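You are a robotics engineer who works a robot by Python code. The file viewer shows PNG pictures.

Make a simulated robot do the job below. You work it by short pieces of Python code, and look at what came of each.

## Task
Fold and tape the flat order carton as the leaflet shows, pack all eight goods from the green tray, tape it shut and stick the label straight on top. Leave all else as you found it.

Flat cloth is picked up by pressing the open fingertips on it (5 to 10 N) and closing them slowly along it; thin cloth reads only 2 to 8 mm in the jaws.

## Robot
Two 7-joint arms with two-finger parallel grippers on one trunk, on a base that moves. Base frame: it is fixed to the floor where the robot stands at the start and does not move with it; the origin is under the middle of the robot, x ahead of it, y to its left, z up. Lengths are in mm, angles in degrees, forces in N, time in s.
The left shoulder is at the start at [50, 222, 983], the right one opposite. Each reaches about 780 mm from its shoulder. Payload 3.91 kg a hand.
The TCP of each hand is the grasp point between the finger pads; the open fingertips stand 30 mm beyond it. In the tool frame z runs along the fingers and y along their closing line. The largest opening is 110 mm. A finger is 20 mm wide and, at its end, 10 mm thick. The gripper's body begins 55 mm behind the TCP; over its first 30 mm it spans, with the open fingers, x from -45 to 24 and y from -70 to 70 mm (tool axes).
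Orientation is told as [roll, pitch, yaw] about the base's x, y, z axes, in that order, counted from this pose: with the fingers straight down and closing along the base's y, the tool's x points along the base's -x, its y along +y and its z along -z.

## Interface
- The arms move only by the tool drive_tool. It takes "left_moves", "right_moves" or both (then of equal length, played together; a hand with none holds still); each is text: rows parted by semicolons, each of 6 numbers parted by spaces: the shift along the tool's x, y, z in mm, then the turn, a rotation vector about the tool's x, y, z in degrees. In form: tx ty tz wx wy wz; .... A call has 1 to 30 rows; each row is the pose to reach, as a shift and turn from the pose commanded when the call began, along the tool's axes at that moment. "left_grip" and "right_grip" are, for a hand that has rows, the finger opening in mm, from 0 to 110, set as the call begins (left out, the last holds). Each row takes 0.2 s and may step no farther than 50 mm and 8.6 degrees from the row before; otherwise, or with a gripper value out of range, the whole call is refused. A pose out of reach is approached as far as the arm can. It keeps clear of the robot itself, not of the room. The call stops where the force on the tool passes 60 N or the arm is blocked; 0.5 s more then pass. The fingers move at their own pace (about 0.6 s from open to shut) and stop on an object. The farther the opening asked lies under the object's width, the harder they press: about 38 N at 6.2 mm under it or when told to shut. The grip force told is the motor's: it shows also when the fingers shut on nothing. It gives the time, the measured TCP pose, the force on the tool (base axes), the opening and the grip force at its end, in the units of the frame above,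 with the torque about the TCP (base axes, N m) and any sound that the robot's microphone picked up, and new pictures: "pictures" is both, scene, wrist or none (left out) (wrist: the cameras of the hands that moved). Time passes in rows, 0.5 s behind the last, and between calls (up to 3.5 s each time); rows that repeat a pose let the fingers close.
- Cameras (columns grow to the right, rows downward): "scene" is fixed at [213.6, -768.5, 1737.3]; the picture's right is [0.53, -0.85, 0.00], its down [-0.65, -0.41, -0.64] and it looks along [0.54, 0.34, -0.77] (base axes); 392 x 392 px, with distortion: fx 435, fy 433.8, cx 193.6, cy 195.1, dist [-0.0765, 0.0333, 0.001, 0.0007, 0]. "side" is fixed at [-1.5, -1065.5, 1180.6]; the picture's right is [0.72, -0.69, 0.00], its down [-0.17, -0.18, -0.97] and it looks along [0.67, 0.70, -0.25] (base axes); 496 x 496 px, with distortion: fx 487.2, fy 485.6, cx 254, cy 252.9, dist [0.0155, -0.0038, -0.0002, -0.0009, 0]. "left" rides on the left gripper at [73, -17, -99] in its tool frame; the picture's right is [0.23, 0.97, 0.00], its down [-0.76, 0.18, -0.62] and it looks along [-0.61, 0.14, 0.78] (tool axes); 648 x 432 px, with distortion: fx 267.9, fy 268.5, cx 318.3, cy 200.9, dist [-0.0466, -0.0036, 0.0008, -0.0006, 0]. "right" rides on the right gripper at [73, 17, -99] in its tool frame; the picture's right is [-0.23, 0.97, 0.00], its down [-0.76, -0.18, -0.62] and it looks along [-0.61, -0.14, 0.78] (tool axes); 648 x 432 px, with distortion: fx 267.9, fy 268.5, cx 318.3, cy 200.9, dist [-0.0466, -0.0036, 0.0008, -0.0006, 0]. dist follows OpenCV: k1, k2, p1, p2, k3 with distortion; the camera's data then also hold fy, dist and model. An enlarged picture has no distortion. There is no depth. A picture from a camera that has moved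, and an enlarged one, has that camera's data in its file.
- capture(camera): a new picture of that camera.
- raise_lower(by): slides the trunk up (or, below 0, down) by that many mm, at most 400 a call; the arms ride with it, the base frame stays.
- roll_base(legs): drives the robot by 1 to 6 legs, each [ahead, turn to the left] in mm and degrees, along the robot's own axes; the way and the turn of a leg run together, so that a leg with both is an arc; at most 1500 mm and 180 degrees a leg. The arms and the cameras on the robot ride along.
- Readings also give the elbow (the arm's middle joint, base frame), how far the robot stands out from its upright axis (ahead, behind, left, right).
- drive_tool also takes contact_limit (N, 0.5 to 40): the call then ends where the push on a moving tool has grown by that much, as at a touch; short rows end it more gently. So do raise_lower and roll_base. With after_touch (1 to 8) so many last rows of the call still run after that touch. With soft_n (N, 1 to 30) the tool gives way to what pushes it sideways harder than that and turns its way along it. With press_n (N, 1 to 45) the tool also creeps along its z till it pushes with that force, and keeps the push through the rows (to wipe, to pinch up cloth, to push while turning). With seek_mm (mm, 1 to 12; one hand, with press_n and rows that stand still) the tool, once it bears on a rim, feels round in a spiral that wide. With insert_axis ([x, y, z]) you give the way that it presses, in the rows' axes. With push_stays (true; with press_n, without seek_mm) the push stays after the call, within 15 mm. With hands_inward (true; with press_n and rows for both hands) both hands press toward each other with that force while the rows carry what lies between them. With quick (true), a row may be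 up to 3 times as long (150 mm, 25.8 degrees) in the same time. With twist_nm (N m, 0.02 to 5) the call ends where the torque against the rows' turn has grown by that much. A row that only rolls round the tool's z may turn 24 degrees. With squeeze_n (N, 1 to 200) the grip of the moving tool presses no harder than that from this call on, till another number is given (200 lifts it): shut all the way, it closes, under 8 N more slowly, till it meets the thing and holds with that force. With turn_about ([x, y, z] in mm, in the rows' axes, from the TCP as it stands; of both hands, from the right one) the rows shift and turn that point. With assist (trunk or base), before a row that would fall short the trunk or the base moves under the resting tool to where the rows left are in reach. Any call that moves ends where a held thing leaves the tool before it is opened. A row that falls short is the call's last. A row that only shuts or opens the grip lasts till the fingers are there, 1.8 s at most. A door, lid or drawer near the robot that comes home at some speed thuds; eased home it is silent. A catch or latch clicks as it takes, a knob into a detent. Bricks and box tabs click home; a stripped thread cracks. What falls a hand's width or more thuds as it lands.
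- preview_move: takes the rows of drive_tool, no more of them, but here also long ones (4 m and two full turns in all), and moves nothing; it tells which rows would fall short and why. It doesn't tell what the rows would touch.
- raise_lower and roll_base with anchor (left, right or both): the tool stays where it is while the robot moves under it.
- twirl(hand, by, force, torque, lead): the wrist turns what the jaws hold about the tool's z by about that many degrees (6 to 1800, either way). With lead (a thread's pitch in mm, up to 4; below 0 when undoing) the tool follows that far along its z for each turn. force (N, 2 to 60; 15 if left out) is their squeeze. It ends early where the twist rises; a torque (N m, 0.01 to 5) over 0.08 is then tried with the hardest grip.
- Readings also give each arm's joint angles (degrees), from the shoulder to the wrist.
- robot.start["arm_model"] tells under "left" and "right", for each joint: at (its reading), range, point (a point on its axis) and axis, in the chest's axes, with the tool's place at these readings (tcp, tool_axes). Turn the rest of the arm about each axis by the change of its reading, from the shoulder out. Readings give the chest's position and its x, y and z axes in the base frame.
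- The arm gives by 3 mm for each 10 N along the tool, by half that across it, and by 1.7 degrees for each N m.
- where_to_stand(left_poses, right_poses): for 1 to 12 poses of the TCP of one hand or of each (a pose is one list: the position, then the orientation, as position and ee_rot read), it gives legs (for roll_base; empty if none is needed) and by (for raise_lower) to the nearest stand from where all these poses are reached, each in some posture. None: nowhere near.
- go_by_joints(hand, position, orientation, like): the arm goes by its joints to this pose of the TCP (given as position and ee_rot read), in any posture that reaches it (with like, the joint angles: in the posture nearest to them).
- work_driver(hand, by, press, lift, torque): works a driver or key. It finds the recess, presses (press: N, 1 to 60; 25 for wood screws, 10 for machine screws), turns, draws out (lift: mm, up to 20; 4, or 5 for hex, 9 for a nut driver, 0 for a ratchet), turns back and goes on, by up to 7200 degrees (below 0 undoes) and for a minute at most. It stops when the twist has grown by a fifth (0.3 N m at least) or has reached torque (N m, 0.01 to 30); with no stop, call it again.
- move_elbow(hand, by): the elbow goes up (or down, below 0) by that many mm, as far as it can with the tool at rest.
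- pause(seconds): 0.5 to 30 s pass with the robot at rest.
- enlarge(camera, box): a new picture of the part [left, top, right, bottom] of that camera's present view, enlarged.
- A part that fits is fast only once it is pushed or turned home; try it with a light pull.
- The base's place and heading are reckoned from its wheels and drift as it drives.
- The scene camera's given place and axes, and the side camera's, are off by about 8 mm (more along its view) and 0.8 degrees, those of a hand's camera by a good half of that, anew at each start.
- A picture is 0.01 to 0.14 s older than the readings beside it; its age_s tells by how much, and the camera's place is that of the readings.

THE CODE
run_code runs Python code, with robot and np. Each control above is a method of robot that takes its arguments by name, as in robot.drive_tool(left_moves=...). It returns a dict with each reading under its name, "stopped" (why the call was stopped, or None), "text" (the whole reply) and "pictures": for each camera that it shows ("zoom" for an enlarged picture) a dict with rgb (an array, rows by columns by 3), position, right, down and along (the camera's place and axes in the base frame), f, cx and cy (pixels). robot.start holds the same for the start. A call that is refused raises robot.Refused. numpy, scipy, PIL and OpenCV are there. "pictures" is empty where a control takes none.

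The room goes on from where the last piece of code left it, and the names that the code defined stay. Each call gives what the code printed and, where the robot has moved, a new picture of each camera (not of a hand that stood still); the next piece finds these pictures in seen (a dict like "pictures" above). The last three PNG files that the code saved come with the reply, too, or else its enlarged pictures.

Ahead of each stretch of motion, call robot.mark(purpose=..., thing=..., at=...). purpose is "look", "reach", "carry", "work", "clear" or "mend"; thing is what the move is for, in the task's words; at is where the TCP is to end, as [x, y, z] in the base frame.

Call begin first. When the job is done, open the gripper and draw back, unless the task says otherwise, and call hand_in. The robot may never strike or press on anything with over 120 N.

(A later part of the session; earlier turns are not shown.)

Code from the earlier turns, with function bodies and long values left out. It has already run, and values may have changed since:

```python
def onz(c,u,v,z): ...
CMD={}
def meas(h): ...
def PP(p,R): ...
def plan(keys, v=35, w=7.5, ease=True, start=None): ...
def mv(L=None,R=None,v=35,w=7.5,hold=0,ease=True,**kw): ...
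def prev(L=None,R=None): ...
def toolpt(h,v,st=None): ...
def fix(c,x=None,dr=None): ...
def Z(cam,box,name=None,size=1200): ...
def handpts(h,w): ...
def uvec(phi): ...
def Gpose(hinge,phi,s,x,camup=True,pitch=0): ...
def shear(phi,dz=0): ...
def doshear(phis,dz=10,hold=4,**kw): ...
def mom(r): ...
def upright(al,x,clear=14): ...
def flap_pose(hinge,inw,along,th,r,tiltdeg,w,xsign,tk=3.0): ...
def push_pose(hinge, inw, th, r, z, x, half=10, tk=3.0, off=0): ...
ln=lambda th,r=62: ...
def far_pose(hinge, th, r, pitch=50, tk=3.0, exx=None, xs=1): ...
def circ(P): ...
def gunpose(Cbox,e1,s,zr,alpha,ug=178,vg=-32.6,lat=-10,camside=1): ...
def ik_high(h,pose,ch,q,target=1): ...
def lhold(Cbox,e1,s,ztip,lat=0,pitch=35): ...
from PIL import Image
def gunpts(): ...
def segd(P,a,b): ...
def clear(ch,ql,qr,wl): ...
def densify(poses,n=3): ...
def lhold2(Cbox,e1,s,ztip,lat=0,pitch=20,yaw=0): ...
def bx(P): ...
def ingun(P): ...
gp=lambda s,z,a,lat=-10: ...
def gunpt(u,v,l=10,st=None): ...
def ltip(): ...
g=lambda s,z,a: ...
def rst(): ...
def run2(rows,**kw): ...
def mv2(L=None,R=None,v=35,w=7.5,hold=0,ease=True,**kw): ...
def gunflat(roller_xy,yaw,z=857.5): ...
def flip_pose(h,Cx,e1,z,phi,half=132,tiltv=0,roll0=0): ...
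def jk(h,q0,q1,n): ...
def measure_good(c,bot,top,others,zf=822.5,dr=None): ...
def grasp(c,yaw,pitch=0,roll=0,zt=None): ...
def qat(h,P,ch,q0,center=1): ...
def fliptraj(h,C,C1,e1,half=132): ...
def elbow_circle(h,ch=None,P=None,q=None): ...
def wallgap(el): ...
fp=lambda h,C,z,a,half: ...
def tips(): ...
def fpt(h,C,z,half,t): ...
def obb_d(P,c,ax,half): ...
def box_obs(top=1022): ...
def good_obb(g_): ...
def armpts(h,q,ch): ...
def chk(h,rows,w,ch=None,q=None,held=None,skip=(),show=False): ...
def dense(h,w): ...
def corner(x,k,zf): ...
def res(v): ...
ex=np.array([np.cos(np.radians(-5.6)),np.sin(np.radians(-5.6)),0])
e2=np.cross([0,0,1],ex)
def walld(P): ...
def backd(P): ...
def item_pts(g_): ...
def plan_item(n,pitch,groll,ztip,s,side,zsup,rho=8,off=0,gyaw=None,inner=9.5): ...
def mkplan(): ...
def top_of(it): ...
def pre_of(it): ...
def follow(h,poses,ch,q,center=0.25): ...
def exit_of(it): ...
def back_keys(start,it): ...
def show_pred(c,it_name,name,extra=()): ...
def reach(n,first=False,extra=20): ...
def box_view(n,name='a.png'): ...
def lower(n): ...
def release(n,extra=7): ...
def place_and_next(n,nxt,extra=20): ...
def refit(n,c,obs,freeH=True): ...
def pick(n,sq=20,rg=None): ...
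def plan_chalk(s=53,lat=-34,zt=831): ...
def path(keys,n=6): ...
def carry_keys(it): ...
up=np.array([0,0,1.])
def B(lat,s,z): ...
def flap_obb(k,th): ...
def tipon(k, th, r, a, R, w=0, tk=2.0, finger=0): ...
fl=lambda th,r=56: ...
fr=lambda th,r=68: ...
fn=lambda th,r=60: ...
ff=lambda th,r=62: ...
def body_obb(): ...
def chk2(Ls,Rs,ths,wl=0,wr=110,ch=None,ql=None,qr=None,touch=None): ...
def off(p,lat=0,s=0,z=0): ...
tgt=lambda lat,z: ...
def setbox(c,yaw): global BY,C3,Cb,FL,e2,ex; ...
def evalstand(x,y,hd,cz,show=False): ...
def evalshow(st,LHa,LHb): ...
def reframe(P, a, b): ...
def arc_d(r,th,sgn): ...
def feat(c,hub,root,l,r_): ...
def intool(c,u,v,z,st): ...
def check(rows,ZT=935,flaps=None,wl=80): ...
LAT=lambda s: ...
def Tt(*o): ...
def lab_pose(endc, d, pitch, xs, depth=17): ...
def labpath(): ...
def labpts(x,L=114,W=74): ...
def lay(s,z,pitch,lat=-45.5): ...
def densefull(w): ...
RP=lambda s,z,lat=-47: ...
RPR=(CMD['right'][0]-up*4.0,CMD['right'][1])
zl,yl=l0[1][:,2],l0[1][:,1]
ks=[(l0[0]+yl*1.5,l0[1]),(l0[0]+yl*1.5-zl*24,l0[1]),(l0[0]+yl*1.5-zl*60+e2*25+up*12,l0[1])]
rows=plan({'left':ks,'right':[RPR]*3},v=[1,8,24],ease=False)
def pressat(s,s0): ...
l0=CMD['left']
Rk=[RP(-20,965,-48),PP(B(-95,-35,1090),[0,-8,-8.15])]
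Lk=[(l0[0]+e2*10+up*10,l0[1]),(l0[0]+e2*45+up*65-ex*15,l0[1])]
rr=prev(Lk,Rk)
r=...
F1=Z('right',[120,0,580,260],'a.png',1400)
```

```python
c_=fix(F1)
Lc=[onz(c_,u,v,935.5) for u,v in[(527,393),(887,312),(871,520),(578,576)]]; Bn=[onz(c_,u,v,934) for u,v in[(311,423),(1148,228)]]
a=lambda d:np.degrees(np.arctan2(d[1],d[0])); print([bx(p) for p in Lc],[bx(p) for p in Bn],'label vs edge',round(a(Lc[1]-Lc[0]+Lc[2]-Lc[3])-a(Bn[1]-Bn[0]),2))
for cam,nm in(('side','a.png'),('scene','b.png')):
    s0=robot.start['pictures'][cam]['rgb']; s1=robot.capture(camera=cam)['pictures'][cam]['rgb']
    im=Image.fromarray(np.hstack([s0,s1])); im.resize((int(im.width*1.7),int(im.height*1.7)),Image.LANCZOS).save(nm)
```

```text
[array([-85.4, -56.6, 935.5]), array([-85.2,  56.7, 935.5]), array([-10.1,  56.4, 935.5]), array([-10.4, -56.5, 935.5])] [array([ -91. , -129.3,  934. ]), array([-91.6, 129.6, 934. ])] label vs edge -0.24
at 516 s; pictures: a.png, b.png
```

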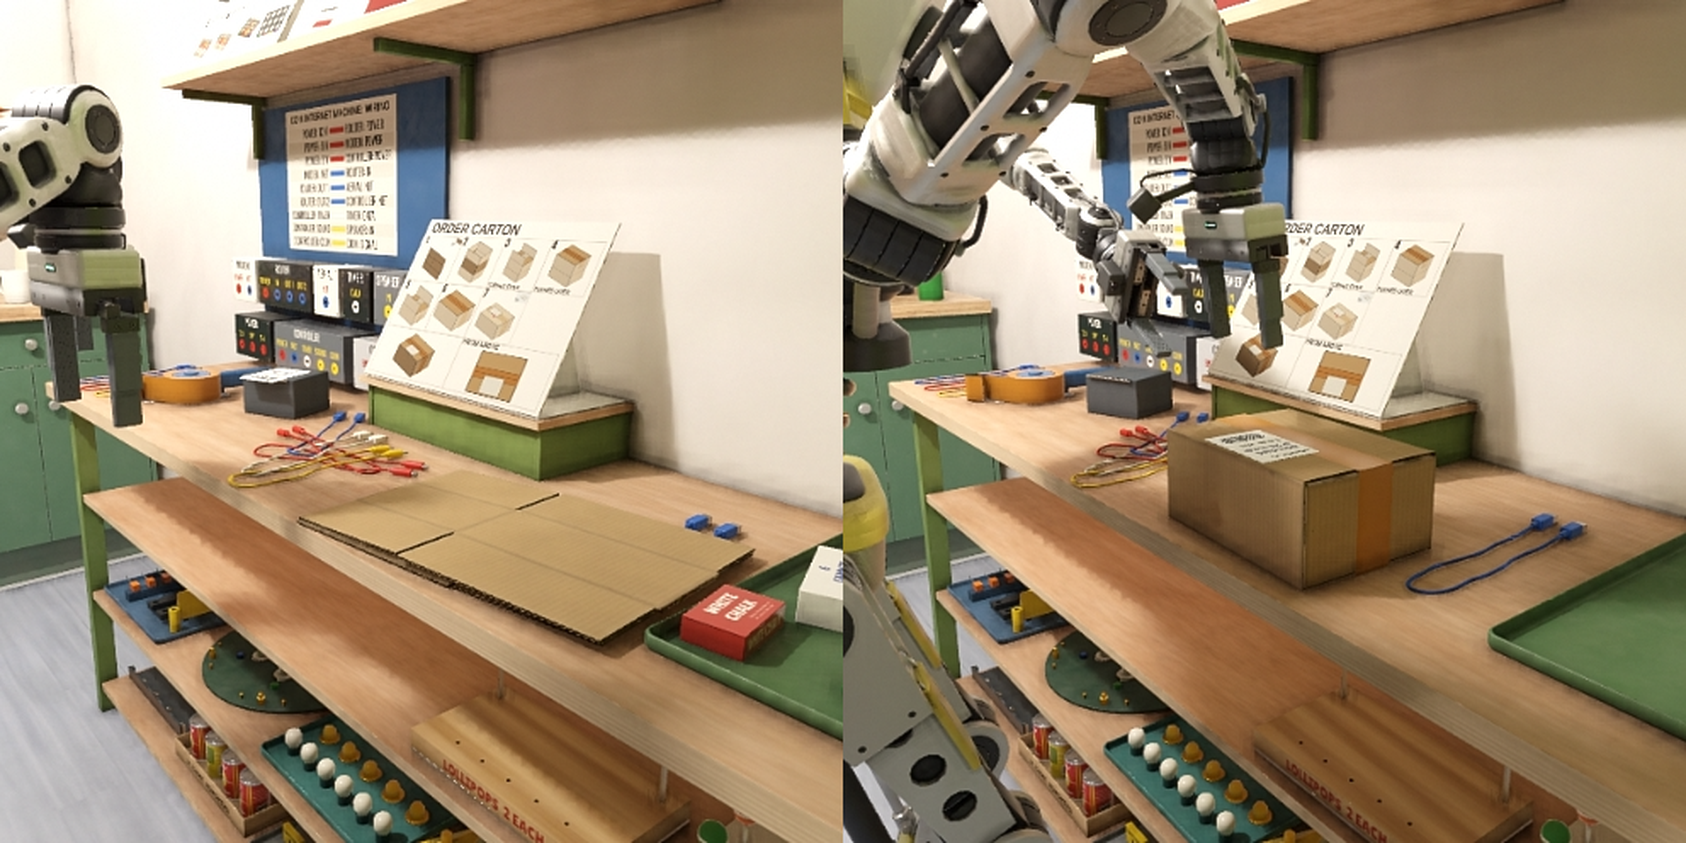

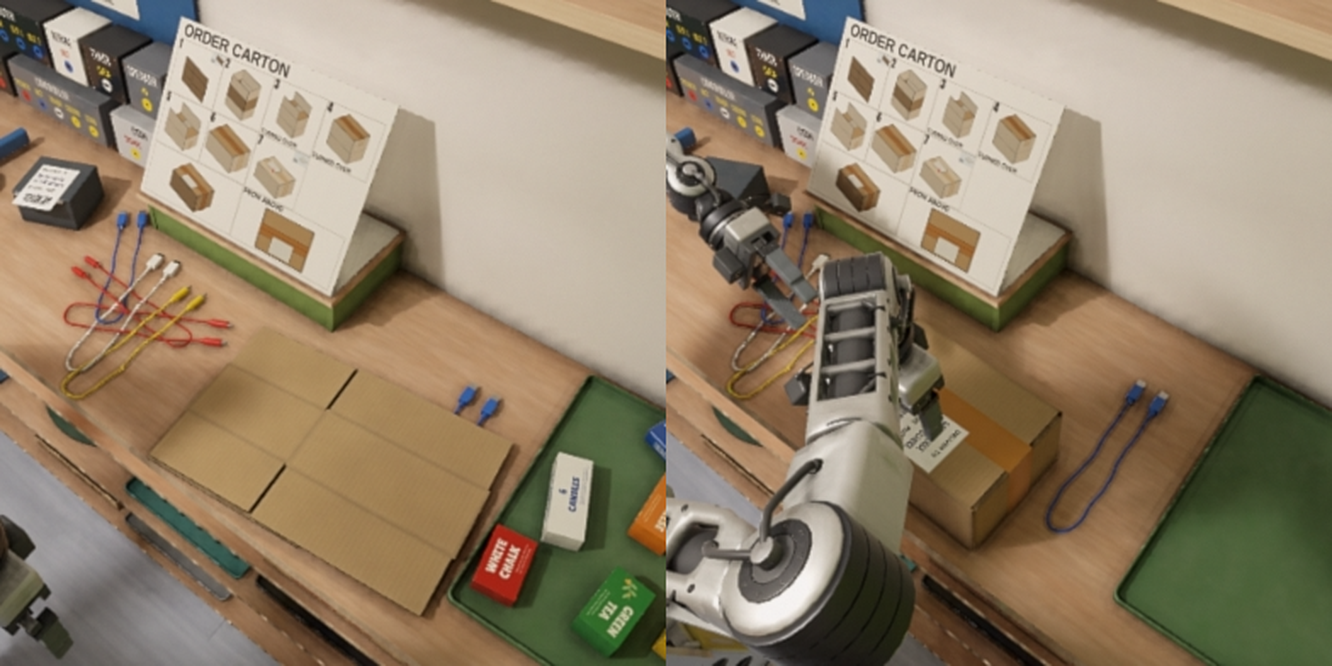

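Request:
hand_in()

```text
Handed in.
```

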